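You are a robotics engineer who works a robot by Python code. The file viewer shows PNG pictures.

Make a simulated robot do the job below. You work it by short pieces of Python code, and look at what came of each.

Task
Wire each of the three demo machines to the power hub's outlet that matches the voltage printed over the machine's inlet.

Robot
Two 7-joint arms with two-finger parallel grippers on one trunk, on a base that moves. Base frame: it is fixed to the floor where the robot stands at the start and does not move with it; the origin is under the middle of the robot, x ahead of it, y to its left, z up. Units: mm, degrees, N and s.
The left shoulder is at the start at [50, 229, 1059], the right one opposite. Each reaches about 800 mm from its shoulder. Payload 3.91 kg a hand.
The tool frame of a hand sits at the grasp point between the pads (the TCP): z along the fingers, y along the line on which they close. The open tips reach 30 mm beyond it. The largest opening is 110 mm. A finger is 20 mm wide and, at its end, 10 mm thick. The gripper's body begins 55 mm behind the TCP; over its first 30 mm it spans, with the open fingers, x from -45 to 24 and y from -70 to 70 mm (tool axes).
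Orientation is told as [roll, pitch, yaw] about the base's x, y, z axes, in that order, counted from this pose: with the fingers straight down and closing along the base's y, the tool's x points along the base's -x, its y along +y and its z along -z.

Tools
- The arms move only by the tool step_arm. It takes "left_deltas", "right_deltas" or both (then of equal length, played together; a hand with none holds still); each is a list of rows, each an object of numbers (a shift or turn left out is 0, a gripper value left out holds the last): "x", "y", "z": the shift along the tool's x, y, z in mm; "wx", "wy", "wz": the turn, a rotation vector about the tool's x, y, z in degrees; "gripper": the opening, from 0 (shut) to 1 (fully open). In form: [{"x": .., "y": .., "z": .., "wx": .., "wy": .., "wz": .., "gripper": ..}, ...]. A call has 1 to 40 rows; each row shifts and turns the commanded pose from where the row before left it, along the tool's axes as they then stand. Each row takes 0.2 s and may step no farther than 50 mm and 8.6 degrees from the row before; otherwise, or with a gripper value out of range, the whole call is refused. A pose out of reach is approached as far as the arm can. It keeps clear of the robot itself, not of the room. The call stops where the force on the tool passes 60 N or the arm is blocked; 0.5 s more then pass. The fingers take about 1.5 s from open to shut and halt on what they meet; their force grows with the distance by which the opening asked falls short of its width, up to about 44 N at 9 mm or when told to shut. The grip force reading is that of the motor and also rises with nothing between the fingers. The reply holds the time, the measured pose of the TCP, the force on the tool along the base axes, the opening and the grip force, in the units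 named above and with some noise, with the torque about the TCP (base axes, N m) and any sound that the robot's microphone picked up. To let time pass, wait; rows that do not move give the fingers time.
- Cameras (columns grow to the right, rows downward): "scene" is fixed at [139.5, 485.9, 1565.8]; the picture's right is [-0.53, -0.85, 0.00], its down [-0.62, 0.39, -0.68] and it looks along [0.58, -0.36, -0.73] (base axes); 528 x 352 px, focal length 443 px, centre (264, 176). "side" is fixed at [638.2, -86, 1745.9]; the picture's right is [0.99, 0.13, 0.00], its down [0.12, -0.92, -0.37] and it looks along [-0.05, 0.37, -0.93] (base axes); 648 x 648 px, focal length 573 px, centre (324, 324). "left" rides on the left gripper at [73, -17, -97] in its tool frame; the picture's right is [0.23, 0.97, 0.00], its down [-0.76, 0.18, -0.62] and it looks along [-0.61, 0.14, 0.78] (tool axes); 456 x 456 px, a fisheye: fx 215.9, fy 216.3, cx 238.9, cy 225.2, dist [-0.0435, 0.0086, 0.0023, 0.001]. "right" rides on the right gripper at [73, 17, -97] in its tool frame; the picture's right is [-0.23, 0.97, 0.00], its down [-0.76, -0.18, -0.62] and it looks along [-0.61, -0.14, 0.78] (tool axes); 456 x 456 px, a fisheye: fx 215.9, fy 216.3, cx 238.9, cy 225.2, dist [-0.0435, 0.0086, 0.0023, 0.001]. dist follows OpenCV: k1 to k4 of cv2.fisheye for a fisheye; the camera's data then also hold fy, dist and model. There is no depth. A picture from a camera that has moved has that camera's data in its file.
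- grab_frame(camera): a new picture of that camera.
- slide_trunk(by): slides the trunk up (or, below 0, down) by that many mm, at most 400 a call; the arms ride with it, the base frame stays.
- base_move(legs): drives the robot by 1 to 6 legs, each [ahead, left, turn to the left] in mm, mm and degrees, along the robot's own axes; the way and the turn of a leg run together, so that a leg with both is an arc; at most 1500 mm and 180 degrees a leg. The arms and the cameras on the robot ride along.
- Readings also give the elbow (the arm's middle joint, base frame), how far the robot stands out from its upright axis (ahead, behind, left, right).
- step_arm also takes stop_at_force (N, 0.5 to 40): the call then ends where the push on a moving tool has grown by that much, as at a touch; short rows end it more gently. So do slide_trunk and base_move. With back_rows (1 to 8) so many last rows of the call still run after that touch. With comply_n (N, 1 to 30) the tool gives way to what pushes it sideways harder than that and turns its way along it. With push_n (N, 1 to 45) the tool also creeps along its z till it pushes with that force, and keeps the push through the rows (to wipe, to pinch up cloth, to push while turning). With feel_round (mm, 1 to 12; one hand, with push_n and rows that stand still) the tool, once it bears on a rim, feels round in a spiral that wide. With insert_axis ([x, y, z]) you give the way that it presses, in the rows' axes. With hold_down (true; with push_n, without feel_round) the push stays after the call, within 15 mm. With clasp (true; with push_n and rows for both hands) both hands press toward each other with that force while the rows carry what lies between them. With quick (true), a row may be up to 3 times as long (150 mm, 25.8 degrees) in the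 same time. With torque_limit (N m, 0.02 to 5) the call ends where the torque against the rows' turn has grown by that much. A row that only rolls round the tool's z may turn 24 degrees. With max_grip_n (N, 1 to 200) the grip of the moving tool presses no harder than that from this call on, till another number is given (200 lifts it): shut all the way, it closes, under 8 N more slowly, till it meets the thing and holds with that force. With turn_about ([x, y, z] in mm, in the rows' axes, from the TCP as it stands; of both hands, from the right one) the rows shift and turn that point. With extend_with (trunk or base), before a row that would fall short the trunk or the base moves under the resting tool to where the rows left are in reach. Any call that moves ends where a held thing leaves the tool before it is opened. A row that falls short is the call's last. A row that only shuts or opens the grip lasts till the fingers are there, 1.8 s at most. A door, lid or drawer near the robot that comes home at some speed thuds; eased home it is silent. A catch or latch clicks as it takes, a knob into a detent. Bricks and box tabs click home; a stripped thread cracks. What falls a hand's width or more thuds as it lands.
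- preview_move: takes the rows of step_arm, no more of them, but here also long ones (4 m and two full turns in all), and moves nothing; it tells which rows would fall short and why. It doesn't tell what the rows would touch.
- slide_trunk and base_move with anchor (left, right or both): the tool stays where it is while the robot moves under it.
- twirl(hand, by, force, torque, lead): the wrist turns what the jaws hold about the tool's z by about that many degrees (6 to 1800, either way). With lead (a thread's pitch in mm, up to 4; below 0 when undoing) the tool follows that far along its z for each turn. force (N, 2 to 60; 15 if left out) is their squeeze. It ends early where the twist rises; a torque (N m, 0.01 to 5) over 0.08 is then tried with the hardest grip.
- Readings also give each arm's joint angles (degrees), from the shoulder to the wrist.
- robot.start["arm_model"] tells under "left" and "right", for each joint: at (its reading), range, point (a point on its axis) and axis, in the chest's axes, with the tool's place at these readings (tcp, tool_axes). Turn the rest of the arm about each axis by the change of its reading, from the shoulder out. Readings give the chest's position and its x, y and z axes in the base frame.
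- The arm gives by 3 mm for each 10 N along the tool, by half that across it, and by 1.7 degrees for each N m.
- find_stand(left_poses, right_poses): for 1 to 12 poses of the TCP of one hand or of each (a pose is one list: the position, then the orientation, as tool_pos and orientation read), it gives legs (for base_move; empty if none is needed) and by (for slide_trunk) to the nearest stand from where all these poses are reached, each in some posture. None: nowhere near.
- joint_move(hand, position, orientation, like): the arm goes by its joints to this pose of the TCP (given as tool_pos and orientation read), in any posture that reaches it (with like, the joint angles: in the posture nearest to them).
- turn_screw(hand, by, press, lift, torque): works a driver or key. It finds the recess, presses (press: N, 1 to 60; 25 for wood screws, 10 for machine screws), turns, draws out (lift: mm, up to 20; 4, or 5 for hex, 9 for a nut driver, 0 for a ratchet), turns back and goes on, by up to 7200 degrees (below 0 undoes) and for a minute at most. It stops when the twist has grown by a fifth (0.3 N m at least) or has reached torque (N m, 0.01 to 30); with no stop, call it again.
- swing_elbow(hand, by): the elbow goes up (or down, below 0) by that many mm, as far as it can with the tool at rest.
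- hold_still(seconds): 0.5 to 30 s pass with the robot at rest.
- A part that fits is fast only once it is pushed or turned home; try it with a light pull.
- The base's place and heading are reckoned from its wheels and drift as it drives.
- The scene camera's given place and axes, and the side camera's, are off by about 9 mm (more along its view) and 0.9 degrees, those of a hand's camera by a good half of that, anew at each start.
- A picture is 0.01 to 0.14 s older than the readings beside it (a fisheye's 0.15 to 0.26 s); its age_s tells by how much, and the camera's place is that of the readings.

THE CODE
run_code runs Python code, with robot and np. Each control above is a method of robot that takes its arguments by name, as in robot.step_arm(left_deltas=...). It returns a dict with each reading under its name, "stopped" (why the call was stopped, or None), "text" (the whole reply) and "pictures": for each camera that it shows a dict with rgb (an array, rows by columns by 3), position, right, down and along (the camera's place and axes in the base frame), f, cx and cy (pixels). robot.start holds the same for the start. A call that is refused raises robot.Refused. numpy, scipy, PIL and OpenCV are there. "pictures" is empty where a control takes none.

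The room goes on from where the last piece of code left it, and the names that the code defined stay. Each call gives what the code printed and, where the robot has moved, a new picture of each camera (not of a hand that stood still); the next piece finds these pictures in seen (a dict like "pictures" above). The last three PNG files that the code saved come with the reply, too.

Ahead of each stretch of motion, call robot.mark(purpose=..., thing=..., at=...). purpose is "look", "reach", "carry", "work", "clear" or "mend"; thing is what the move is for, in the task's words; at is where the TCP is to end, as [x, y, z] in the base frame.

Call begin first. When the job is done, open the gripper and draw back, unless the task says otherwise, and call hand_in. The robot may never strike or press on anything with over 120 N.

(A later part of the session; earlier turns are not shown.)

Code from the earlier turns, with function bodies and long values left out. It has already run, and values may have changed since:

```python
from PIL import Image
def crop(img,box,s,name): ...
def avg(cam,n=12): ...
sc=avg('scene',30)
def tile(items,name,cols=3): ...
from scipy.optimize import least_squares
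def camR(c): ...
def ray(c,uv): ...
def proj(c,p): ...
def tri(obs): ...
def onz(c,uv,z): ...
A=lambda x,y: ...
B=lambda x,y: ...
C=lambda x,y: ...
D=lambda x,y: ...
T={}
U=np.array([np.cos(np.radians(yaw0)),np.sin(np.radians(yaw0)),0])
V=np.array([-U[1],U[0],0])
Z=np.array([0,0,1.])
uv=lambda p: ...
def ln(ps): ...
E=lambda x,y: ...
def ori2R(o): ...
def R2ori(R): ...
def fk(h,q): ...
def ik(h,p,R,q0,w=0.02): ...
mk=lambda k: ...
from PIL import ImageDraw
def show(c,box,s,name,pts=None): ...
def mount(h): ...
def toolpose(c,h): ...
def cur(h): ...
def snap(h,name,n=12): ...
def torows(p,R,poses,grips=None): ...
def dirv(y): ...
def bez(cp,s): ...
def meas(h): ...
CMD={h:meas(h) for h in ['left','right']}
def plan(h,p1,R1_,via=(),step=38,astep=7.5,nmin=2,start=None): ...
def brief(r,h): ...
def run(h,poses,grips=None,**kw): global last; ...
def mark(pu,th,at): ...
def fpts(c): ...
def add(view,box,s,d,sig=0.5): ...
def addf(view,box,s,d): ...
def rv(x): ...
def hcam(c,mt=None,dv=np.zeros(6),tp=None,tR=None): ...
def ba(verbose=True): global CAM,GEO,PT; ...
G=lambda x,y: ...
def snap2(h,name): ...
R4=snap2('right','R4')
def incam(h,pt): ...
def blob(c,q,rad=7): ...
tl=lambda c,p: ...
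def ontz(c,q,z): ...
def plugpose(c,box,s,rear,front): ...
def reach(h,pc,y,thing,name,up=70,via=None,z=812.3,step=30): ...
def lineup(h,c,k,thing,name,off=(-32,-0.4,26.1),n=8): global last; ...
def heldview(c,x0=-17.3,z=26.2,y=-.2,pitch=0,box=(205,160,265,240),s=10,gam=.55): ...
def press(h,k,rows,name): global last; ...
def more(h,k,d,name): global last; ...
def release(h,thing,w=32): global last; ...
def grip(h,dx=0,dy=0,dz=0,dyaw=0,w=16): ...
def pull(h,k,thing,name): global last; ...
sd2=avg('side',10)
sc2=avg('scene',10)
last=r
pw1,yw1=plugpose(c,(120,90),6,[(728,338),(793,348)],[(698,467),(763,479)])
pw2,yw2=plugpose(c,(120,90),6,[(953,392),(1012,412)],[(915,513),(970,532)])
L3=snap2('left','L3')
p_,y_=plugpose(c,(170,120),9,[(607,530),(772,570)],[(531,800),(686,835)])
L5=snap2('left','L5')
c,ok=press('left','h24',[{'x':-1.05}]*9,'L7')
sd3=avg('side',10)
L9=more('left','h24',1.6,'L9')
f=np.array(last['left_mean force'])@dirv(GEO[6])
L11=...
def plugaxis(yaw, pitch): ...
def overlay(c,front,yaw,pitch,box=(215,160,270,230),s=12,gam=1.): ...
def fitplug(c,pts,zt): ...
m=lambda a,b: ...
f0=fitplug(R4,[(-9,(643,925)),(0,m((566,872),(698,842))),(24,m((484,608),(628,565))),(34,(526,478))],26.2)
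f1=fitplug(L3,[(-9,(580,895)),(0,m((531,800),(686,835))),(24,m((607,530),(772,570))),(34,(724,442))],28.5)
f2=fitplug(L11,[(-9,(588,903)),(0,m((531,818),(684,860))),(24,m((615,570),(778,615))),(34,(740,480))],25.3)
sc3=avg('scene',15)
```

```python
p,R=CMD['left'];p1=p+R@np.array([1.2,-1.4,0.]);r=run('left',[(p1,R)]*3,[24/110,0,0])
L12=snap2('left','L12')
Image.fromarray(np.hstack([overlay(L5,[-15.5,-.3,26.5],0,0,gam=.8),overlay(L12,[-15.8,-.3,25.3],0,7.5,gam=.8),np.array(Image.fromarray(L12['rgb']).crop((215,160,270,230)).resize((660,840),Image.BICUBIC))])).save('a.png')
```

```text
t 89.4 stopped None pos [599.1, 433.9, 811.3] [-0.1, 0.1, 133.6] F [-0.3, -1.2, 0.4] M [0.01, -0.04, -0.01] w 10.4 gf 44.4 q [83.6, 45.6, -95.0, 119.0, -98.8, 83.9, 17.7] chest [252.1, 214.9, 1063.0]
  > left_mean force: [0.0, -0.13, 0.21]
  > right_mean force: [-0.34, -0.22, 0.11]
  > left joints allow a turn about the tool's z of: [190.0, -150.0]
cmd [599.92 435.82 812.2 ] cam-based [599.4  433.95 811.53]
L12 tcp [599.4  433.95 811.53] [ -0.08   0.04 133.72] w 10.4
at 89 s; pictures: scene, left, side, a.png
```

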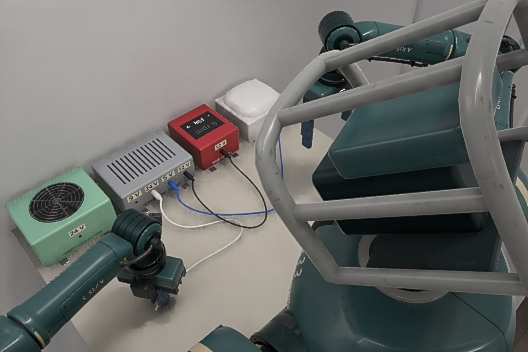

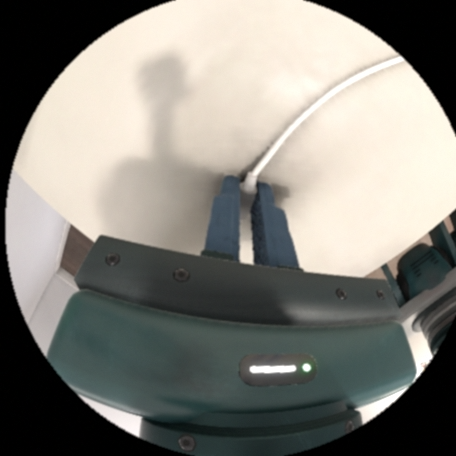

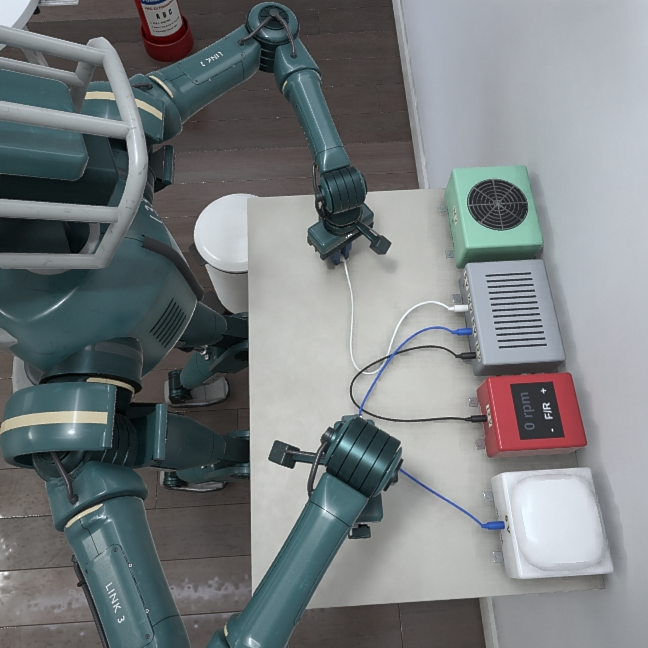

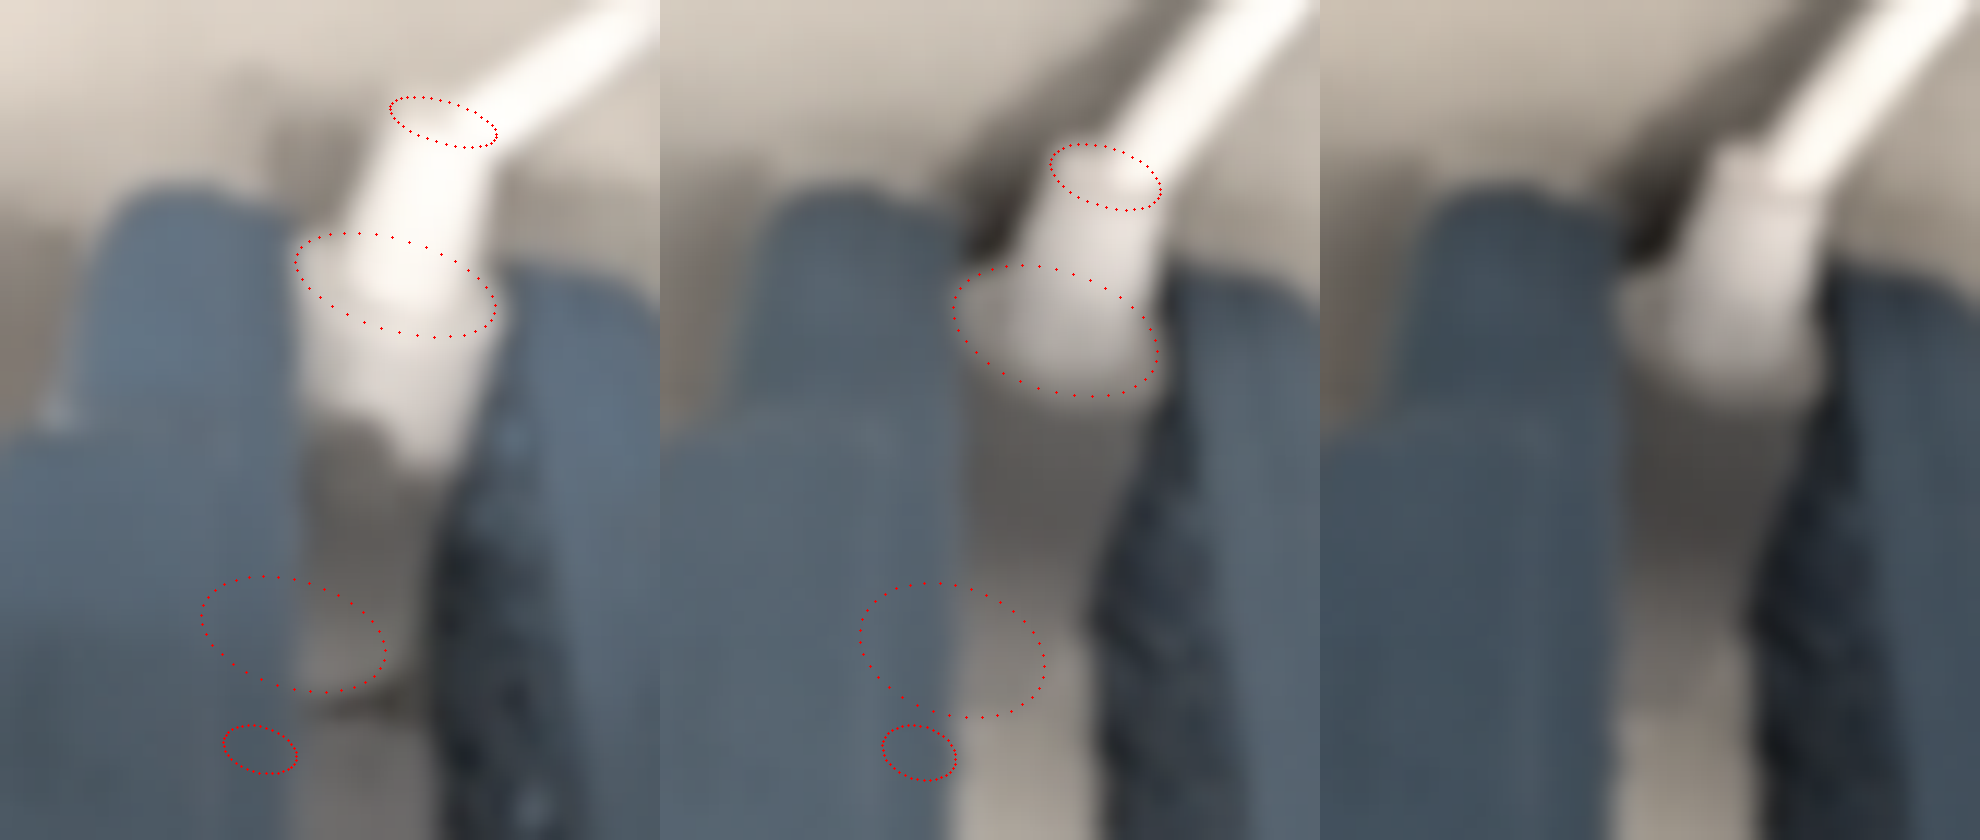

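```python
Rk=ori2R([0,0,GEO[6]]);Rt=ori2R([0,-7.5,GEO[6]]);front=np.array([-15.8,-.3,25.5])
seat=PT['fan']-Rt@front;tp=seat+Rk@np.array([31,-12.8,0])
mark('carry','white cable plug to the green machine inlet',seat)
ps=plan('left',tp,Rt,via=[CMD['left'][0]+Z*65+V*25,tp+Z*20-U*70],step=28,astep=8.2);print(len(ps))
print(robot.preview_move(left_deltas=torows(*CMD['left'],ps))['text'])
r=run('left',ps+[ps[-1]]*3)
L13=snap2('left','L13');show(L13,(40,130,400,280),4,'a.png',PT)
Image.fromarray(np.hstack([overlay(L12,[-15.8,-.3,25.3],0,7.5),overlay(L13,[-15.8,-.3,25.3],0,7.5),np.array(Image.fromarray(L13['rgb']).crop((215,160,270,230)).resize((660,840),Image.BICUBIC))])).save('b.png')
```

```text
20
every row is in reach
t 94.1 stopped None pos [756.9, 497.1, 835.5] [0.1, -7.6, 10.6] F [0.5, -0.2, 0.8] M [-0.03, -0.01, 0.02] w 10.4 gf 44.2 q [88.4, 37.1, -95.1, 85.6, -96.7, 79.0, -129.9] chest [251.0, 215.1, 1066.0]
  > left_mean force: [-0.07, -0.07, -0.41]
  > right_mean force: [0.13, -0.08, -0.12]
  > left joints allow a turn about the tool's z of: [40.0, -300.0]
cmd [756.91 498.11 838.7 ] cam-based [757.14 497.03 838.63]
L13 tcp [757.14 497.03 838.63] [ 0.06 -7.54 10.51] w 10.4
at 94 s; pictures: scene, left, side, a.png, b.png
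```

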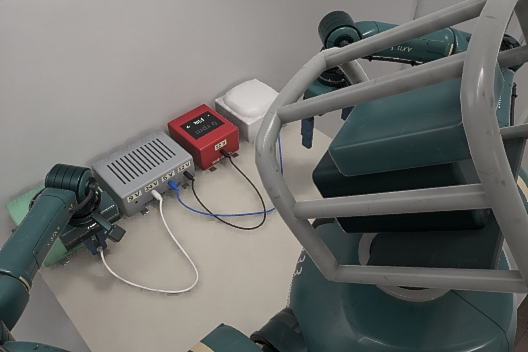

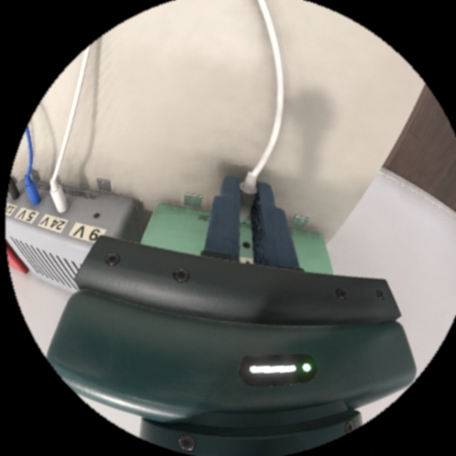

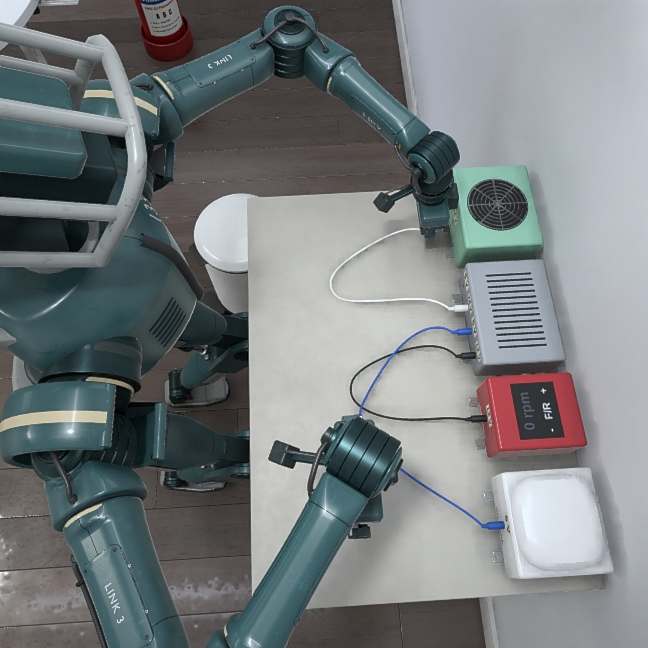

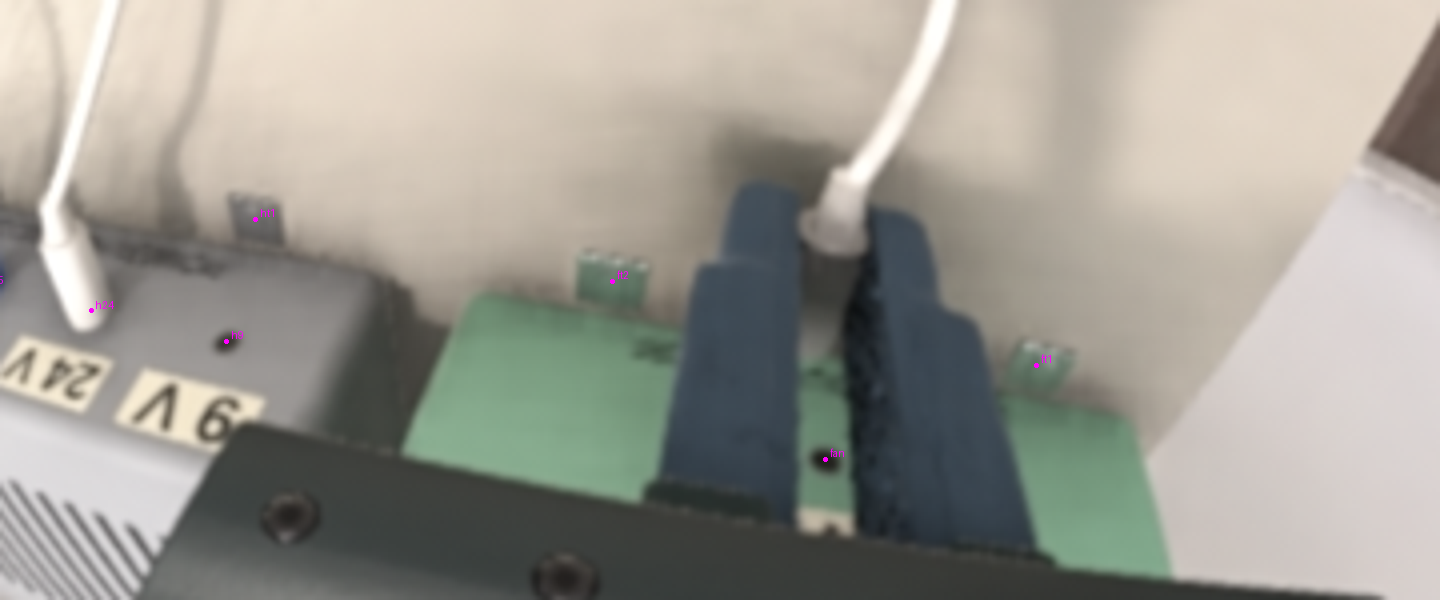

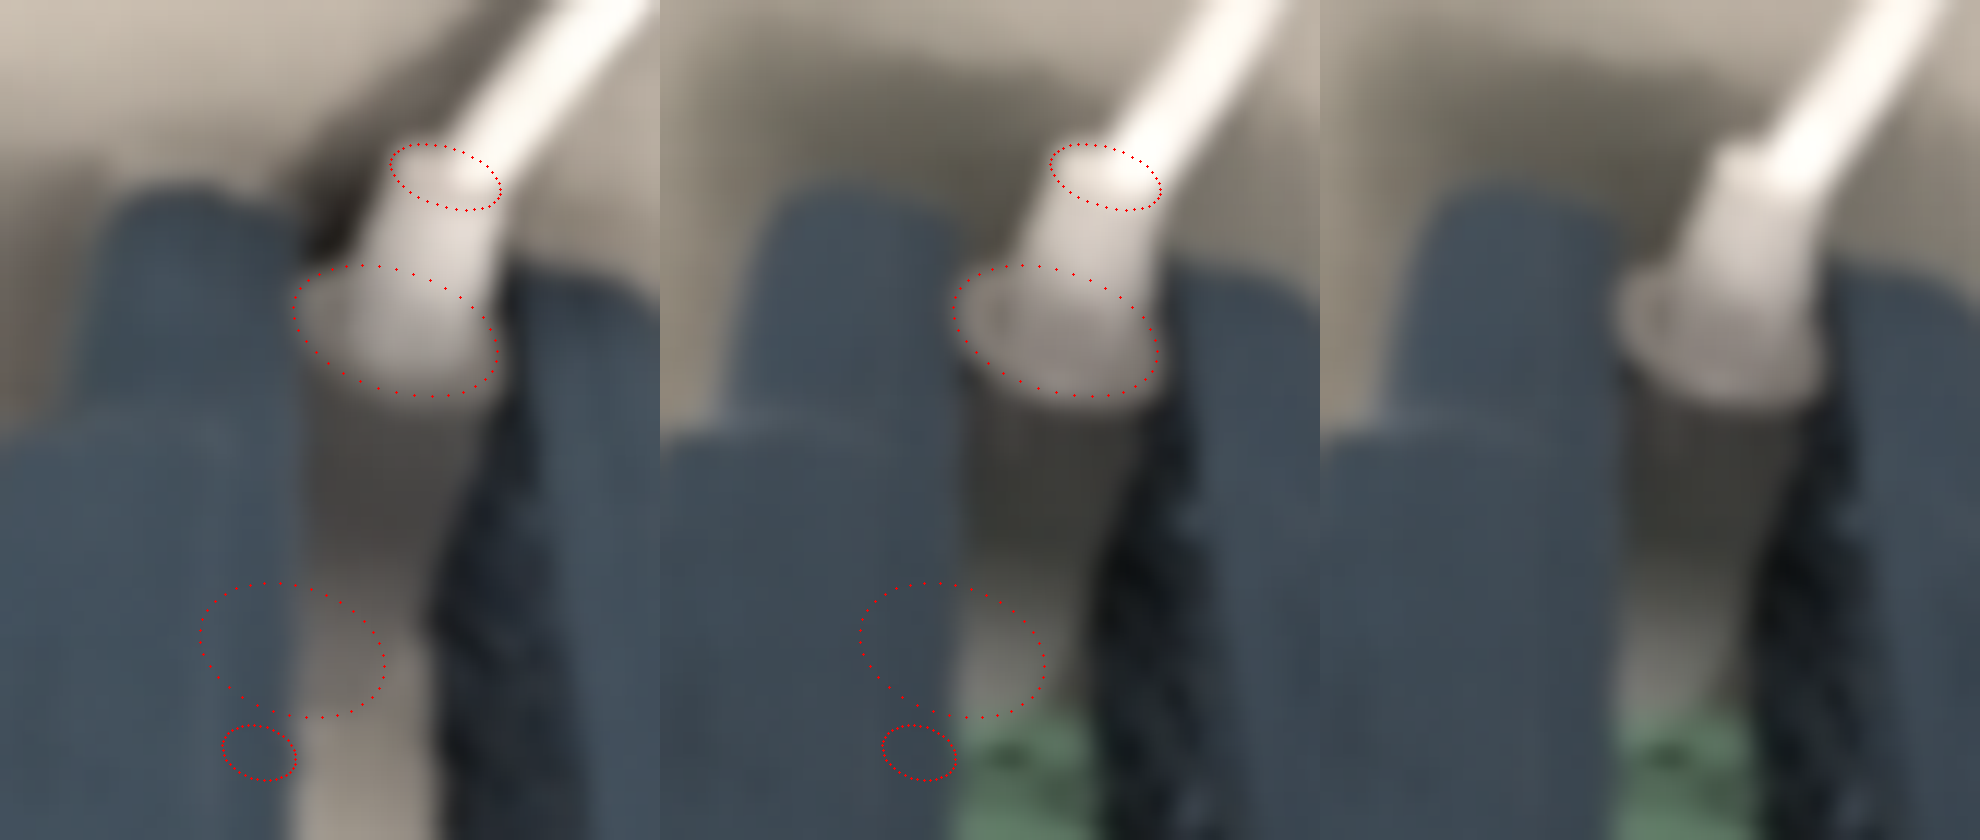

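```python
add('L13',(0,0),1,{'h9':blob(L13,proj(L13,PT['h9']),6.5)},.2)
add('L13',(40,130),4,{'fan':(825,460)},.25);add('L13',(40,130),4,{'ht1':(256,218),'ft2':(613,280),'ft1':(1038,366)},.5)
T.update(PT);ba(False);c=CAM['L13'];print(tl(c,PT['fan']))
CMD['left']=(c['tp'],c['tR']);seat=PT['fan']-Rt@front;tp=seat+Rk[:,0]*14.5
run('left',plan('left',tp,Rt,via=[tp+Rk[:,0]*9],step=9))
mark('work','white cable plug into the green machine inlet',seat)
a=-plugaxis(0,7.5);row=lambda d,y=0.:{'x':float(a[0]*d),'z':float(a[2]*d),'y':float(y)}
r=robot.step_arm(left_deltas=[row(2)]*8,stop_at_force=5);last=r;brief(r,'left');CMD['left']=meas('left')
L14=snap2('left','L14');print('to seat',Rk.T@(seat-L14['tp']));show(L14,(40,130,400,280),4,'a.png',PT)
Image.fromarray(overlay(L14,[-15.8,-.3,25.3],0,7.5)).save('b.png')
```

```text
rms 0.5622844070515074 mt {'left': array([-1.92, -3.66, -1.8 ,  0.2 , -0.08, -0.14]), 'right': array([ 0.44,  4.77, -4.39,  0.2 , -0.08,  0.24])} 
geo [  9.52  30.16   0.9  780.05  35.38 883.56  10.25] sd [0.13 0.67 0.13 0.8  0.34 0.46 0.1 ]
{'L1': [-0.1, 0.4, 0.1], 'L13': [-0.1, -0.0, -0.1], 'L2': [0.7, -0.2, -0.3], 'L3': [-0.2, -0.1, 0.2], 'L5': [-0.2, -0.1, -0.0], 'R1': [-0.1, 0.4, -0.2], 'R13': [0.0, -0.8, 0.1], 'R2': [1.3, 0.1, 0.1], 'R20': [0.1, -0.2, -0.1], 'R26': [-0.2, 0.3, 0.3], 'R4': [-1.4, 0.1, 0.4], 'R6': [0.2, 0.1, -0.2], 'sc': [-9.0, -3.4, -7.2], 'sd': [-6.8, -3.1, -5.2]}
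[-46.81  12.85  28.38]
t 95.2 stopped None pos [771.4, 513.6, 838.0] [0.0, -7.6, 10.2] F [-0.1, -0.2, 0.2] M [-0.03, -0.01, 0.0] w 10.4 gf 44.1 q [88.4, 36.5, -94.6, 80.8, -95.8, 79.0, -134.7] chest [251.1, 215.1, 1066.0]
  > left joints allow a turn about the tool's z of: [30.0, -310.0]
cmd [770.89 513.47 838.81] cam-based [770.85 513.5  840.41]
t 97.2 stopped stopped in row 8 (left hand): the force on the tool changed by as much as was asked; the commanded pose now lies on the row's line, as far along as the tool got pos [780.7, 515.5, 838.5] [0.1, -7.1, 10.2] F [0.2, 0.9, 0.0] M [-0.01, -0.04, 0.01] w 10.4 gf 43.9 q [88.2, 34.8, -94.4, 77.2, -95.3, 79.2, -136.7] chest [251.2, 215.2, 1066.0]
  > left joints allow a turn about the tool's z of: [30.0, -310.0]
  > stopped in row 8 (left hand): the force on the tool changed by as much as was asked; the commanded pose now lies on the row's line, as far along as the tool got
L14 tcp [781.36 515.41 839.73] [ 0.12 -7.05 10.23] w 10.4
to seat [-4.17 -0.15  0.3 ]
at 97 s; pictures: scene, left, side, a.png, b.png
```

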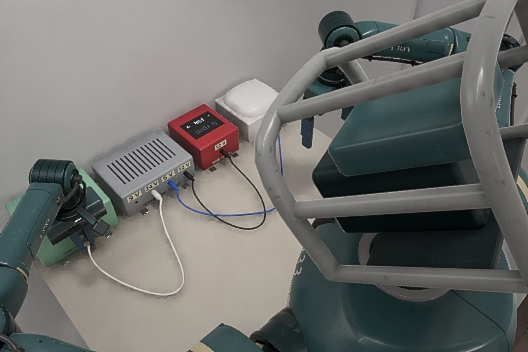

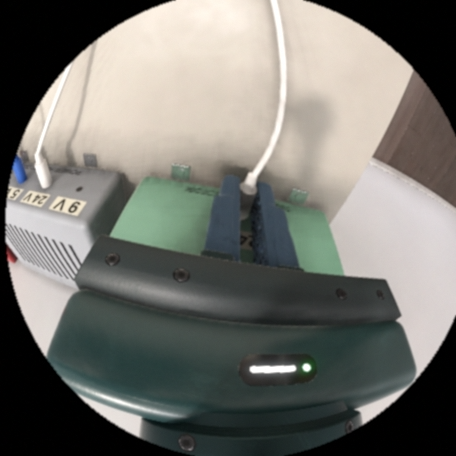

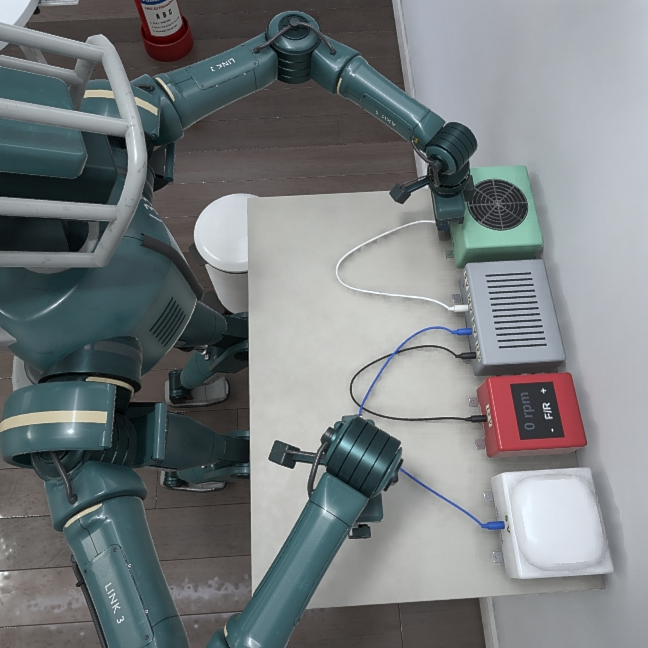

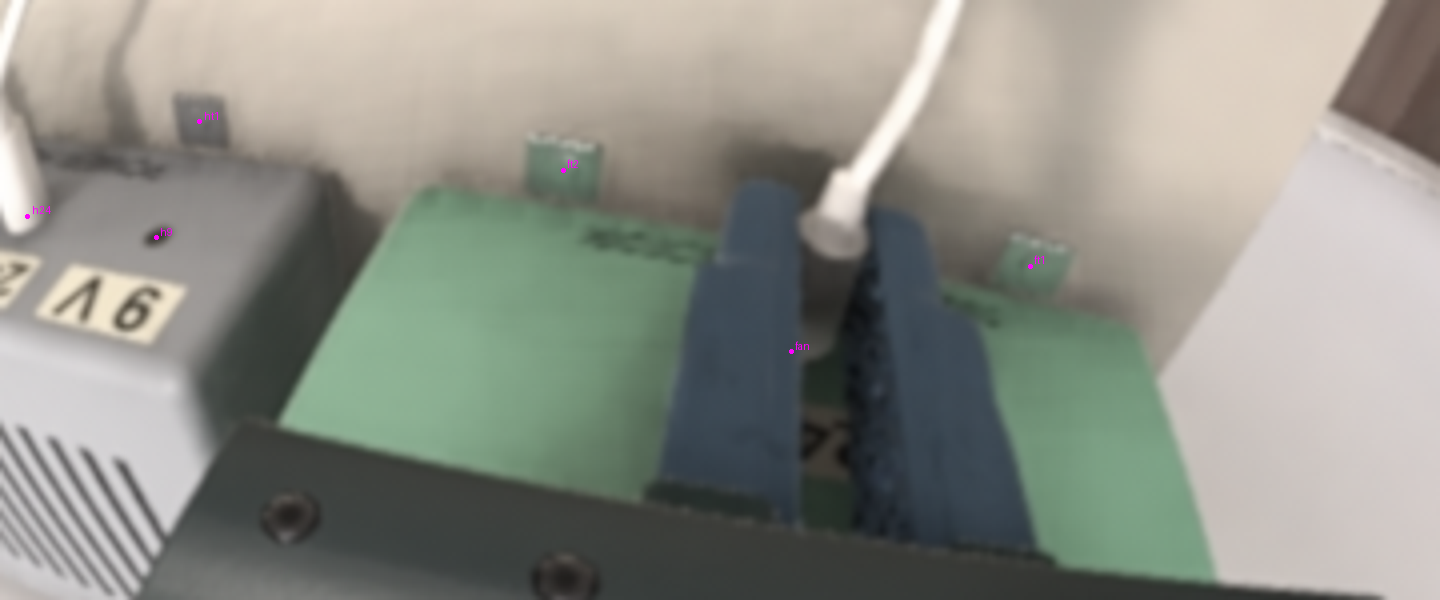

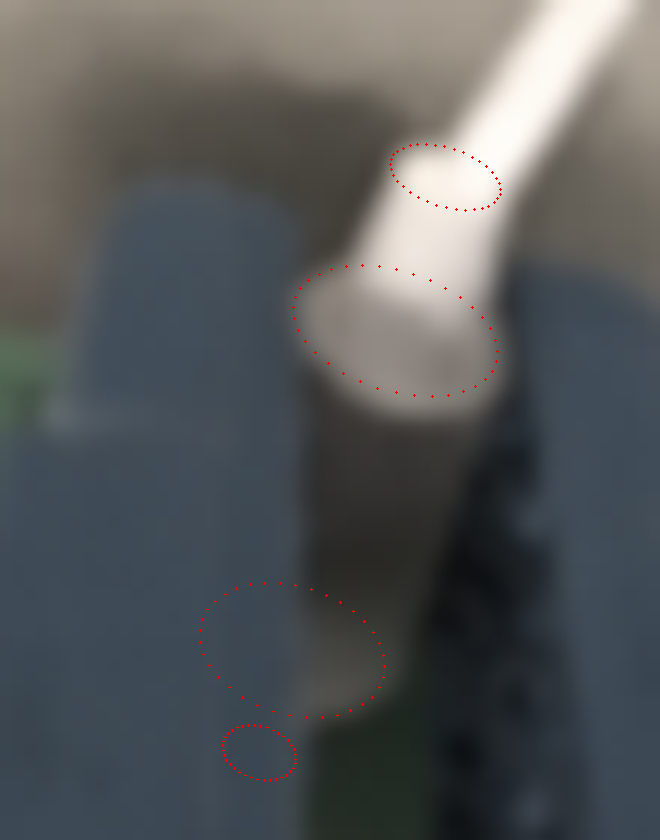

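```python
c,ok=press('left','fan',[row(1.05)]*9,'L15');print('to seat',Rk.T@(seat-c['tp']))
if ok:
    f=Rk.T@np.array(last['left_wrist_force']);d=min(5.6,(f[0]+3.3)/2.2)
    mark('work','light pull on the white plug in the green machine',seat-U)
    r=robot.step_arm(left_deltas=[row(-d*.6,np.clip(f[1]/6,-1,1)),row(-d*.4),{'x':0},{'x':0}]);last=r;brief(r,'left');CMD['left']=meas('left')
    c=snap2('left','L16');print('to seat',Rk.T@(seat-c['tp']))
```

```text
t 99.5 stopped None pos [785.1, 515.5, 839.1] [0.1, -6.6, 10.1] F [-8.2, -0.9, -0.4] M [-0.04, 0.2, 0.03] w 10.4 gf 43.9 q [88.1, 33.7, -94.3, 74.9, -94.8, 79.6, -138.0] chest [250.6, 216.2, 1066.7]
  > left joints allow a turn about the tool's z of: [30.0, -310.0]
  > heard: snap
L15 tcp [786.77 516.51 837.9 ] [ 0.21 -6.67 10.19] w 10.4
fan in tool [-15.46  -0.15  24.86]
to seat [ 0.76  0.18 -0.31]
t 100.3 stopped None pos [784.9, 515.5, 838.7] [0.0, -7.6, 10.3] F [3.7, -0.7, -2.9] M [-0.03, -0.05, -0.02] w 10.4 gf 43.8 q [88.1, 34.5, -94.3, 76.3, -95.6, 78.8, -137.1] chest [251.1, 215.4, 1066.1]
  > left_mean force: [3.7, -0.04, -3.08]
  > right_mean force: [-0.2, -0.11, 0.02]
  > left joints allow a turn about the tool's z of: [30.0, -310.0]
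L16 tcp [785.7  516.35 839.03] [ 0.04 -7.54 10.26] w 10.4
to seat [0.12 0.15 0.05]
at 100 s; pictures: scene, left, side, a.png
```

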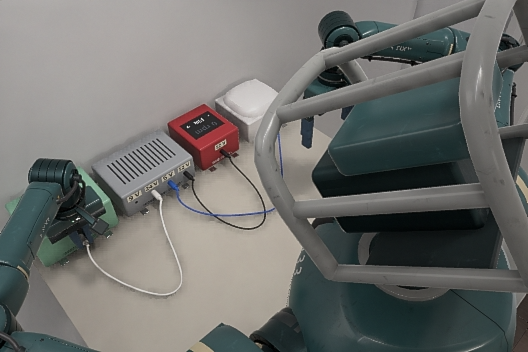

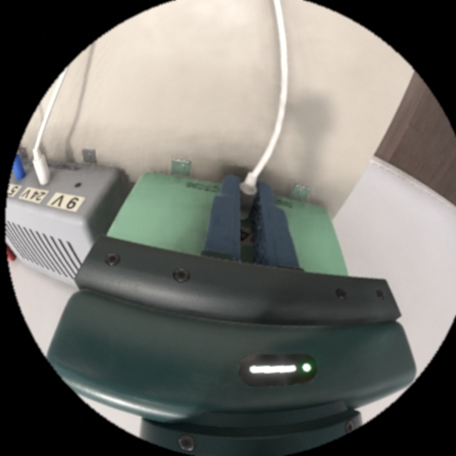

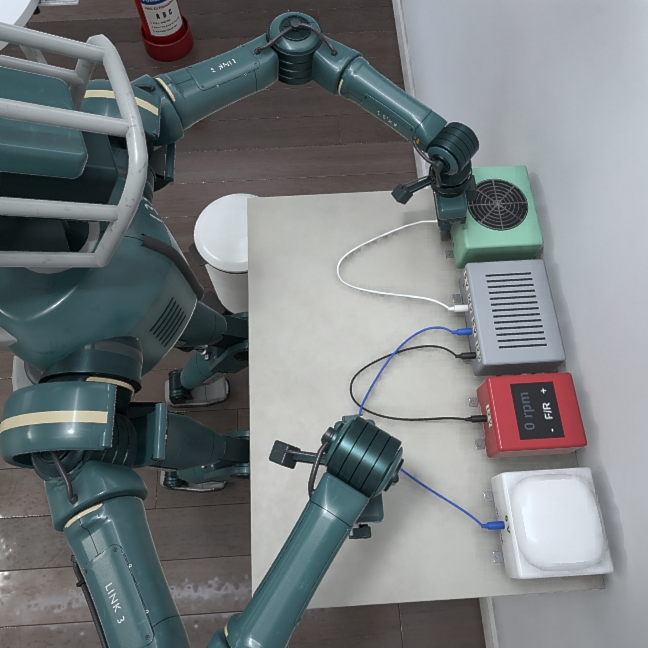

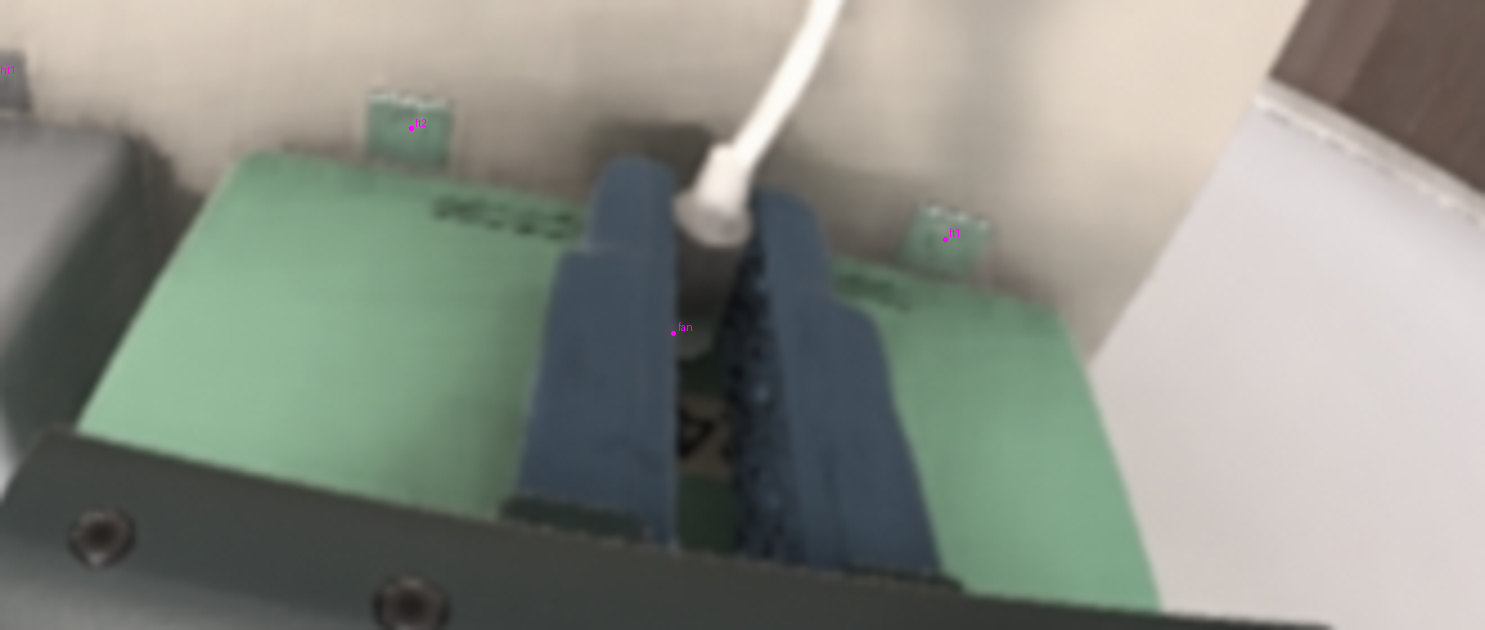

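```python
release('left','white cable plug in the green machine',30)
parkL=U*680+V*380+Z*990
mark('clear','white cable plug in the green machine',parkL)
ps=plan('left',parkL,Rt,via=[CMD['left'][0]+Z*100-U*22],step=34)
r=run('left',ps,[None,None]+[min(1,.28+.72*(i+1)/6) for i in range(len(ps)-2)])
sd4=avg('side',15);sc4=avg('scene',15);L17=snap2('left','L17')
cs=dict(CAM['sd'],rgb=sd4['rgb']);n=dirv(GEO[6]);items=[]
for k in ['fan','h24','h5','h12','red','lamp']:
    q=proj(cs,PT[k]).round().astype(int);box=(q[0]-28,q[1]-14,q[0]+12,q[1]+14)
    show(cs,box,12,'t.png',{k:PT[k],'rear':PT[k]-n*24});items.append((np.array(Image.open('t.png')),(0,0,480,336),1))
tile(items,'a.png');crop(sc4['rgb'],(0,70,320,320),4.5,'b.png');show(L17,(0,60,330,270),4.5,'c.png')
```

```text
t 100.9 stopped None pos [785.2, 515.4, 838.6] [0.2, -7.7, 10.1] F [0.3, 0.1, -0.2] M [-0.01, 0.01, -0.02] w 30.5 gf 0.1 q [88.2, 34.5, -94.2, 76.3, -95.5, 78.9, -137.2] chest [250.4, 215.3, 1064.6]
  > left joints allow a turn about the tool's z of: [30.0, -310.0]
t 103.4 stopped None pos [595.8, 504.6, 991.2] [-0.3, -7.3, 10.3] F [0.2, -0.3, 0.4] M [0.0, -0.01, -0.01] w 109.9 gf 0.0 q [106.2, 57.9, -84.5, 120.4, -79.1, 98.6, -116.2] chest [251.3, 214.8, 1058.6]
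  > left joints allow a turn about the tool's z of: [50.0, -290.0]
cmd [595.   502.77 990.  ] cam-based [596.95 504.76 991.21]
L17 tcp [596.95 504.76 991.21] [-0.15 -7.23 10.34] w 109.9
at 103 s; pictures: scene, left, side, a.png, b.png, c.png
```

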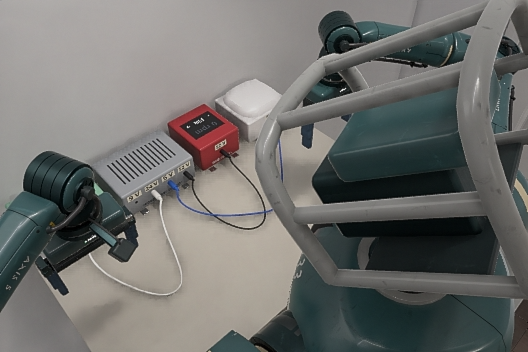

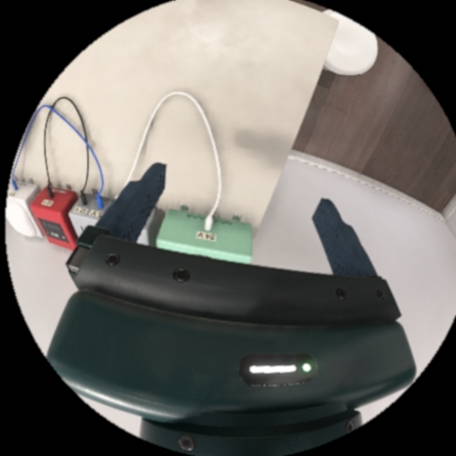

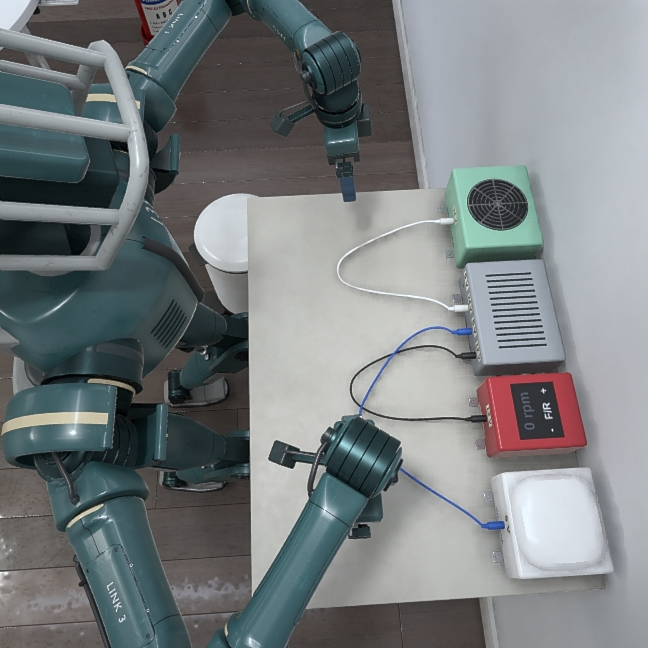

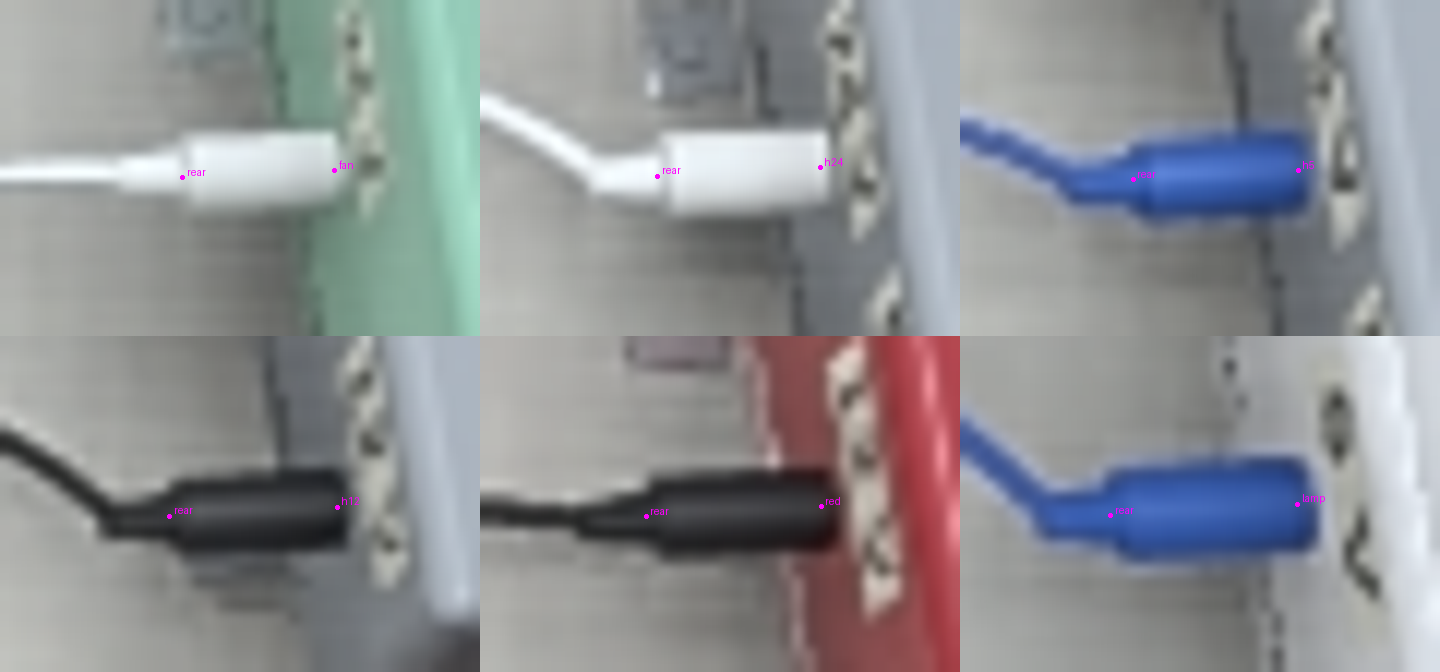

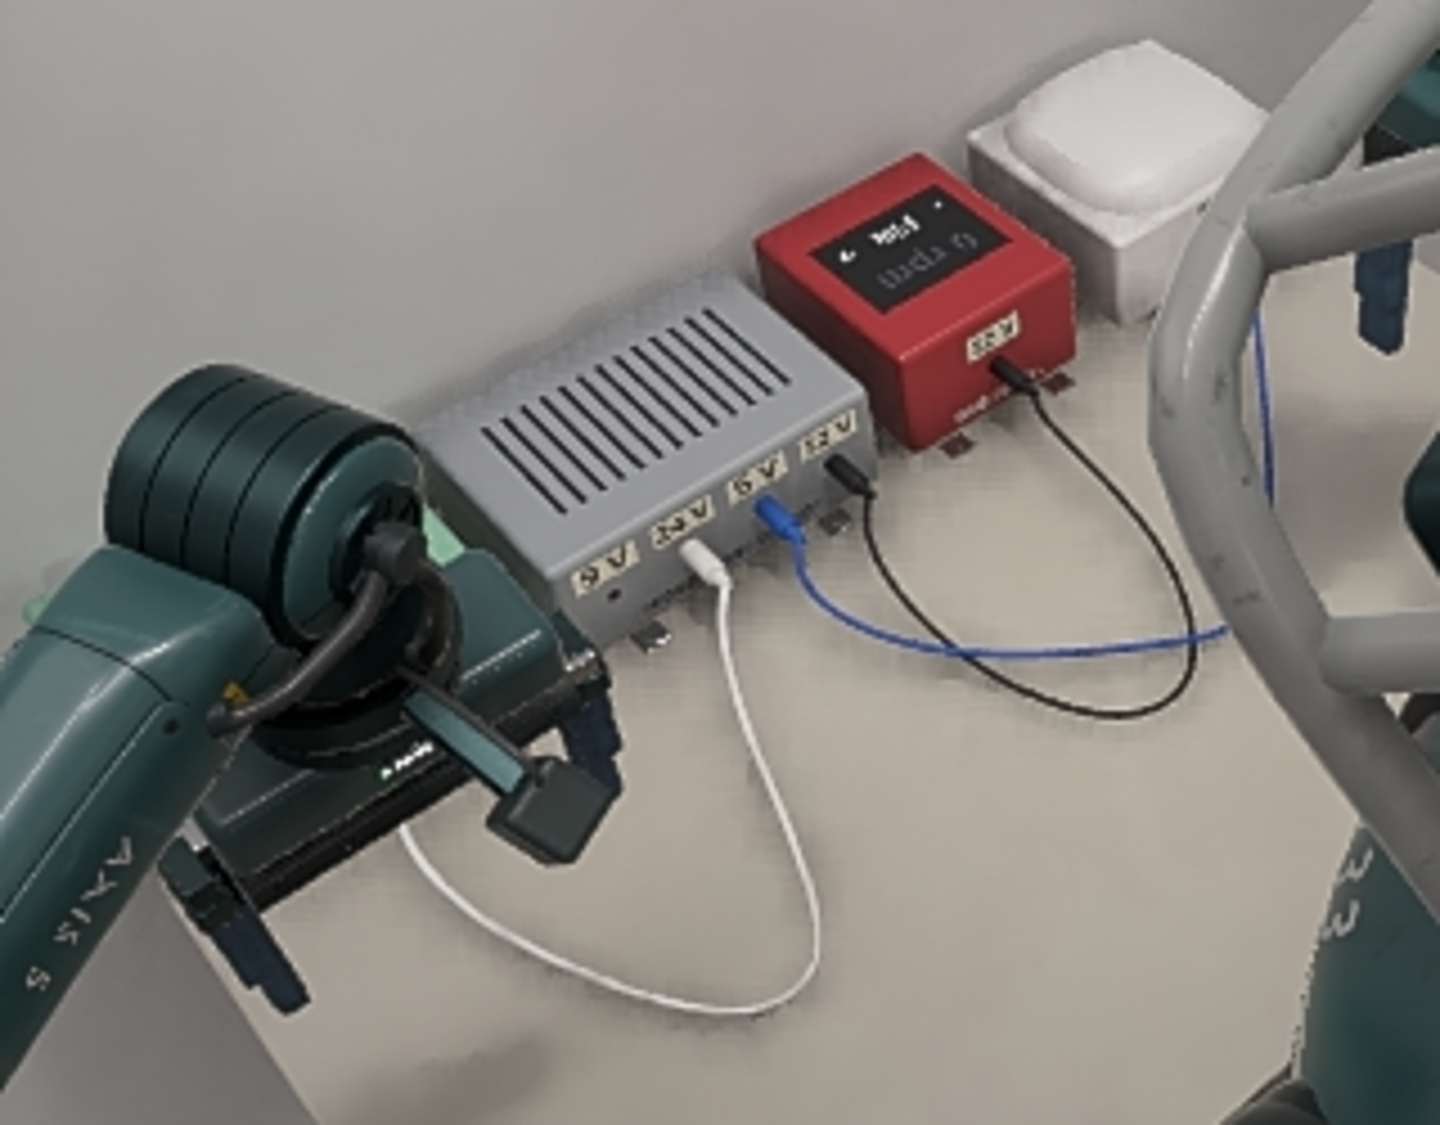

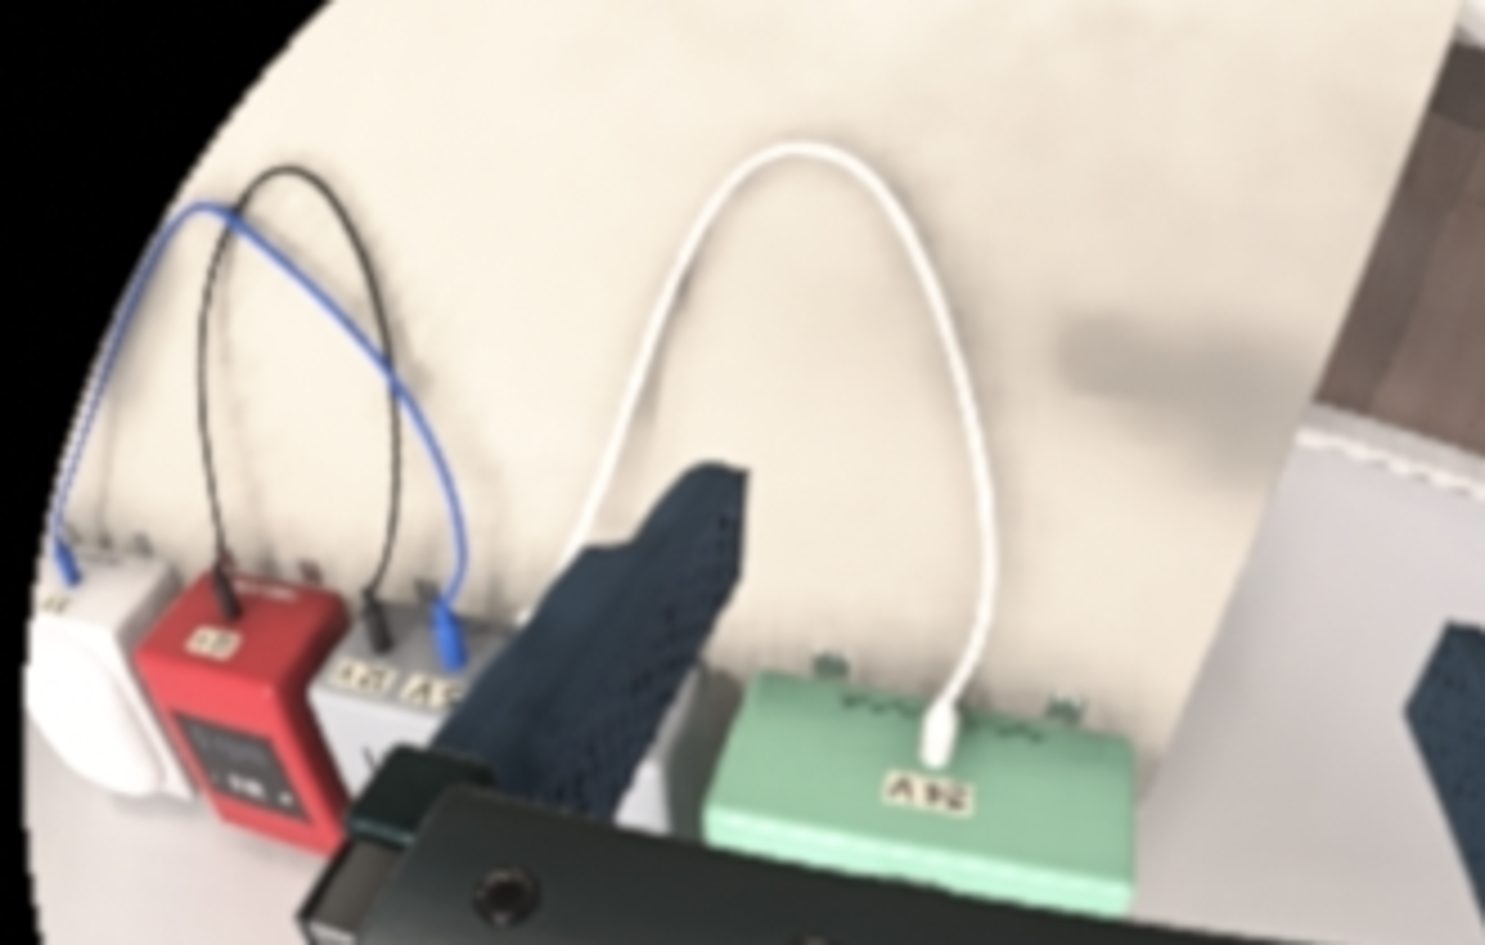

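Request:
hand_in()

```text
Handed in.
```

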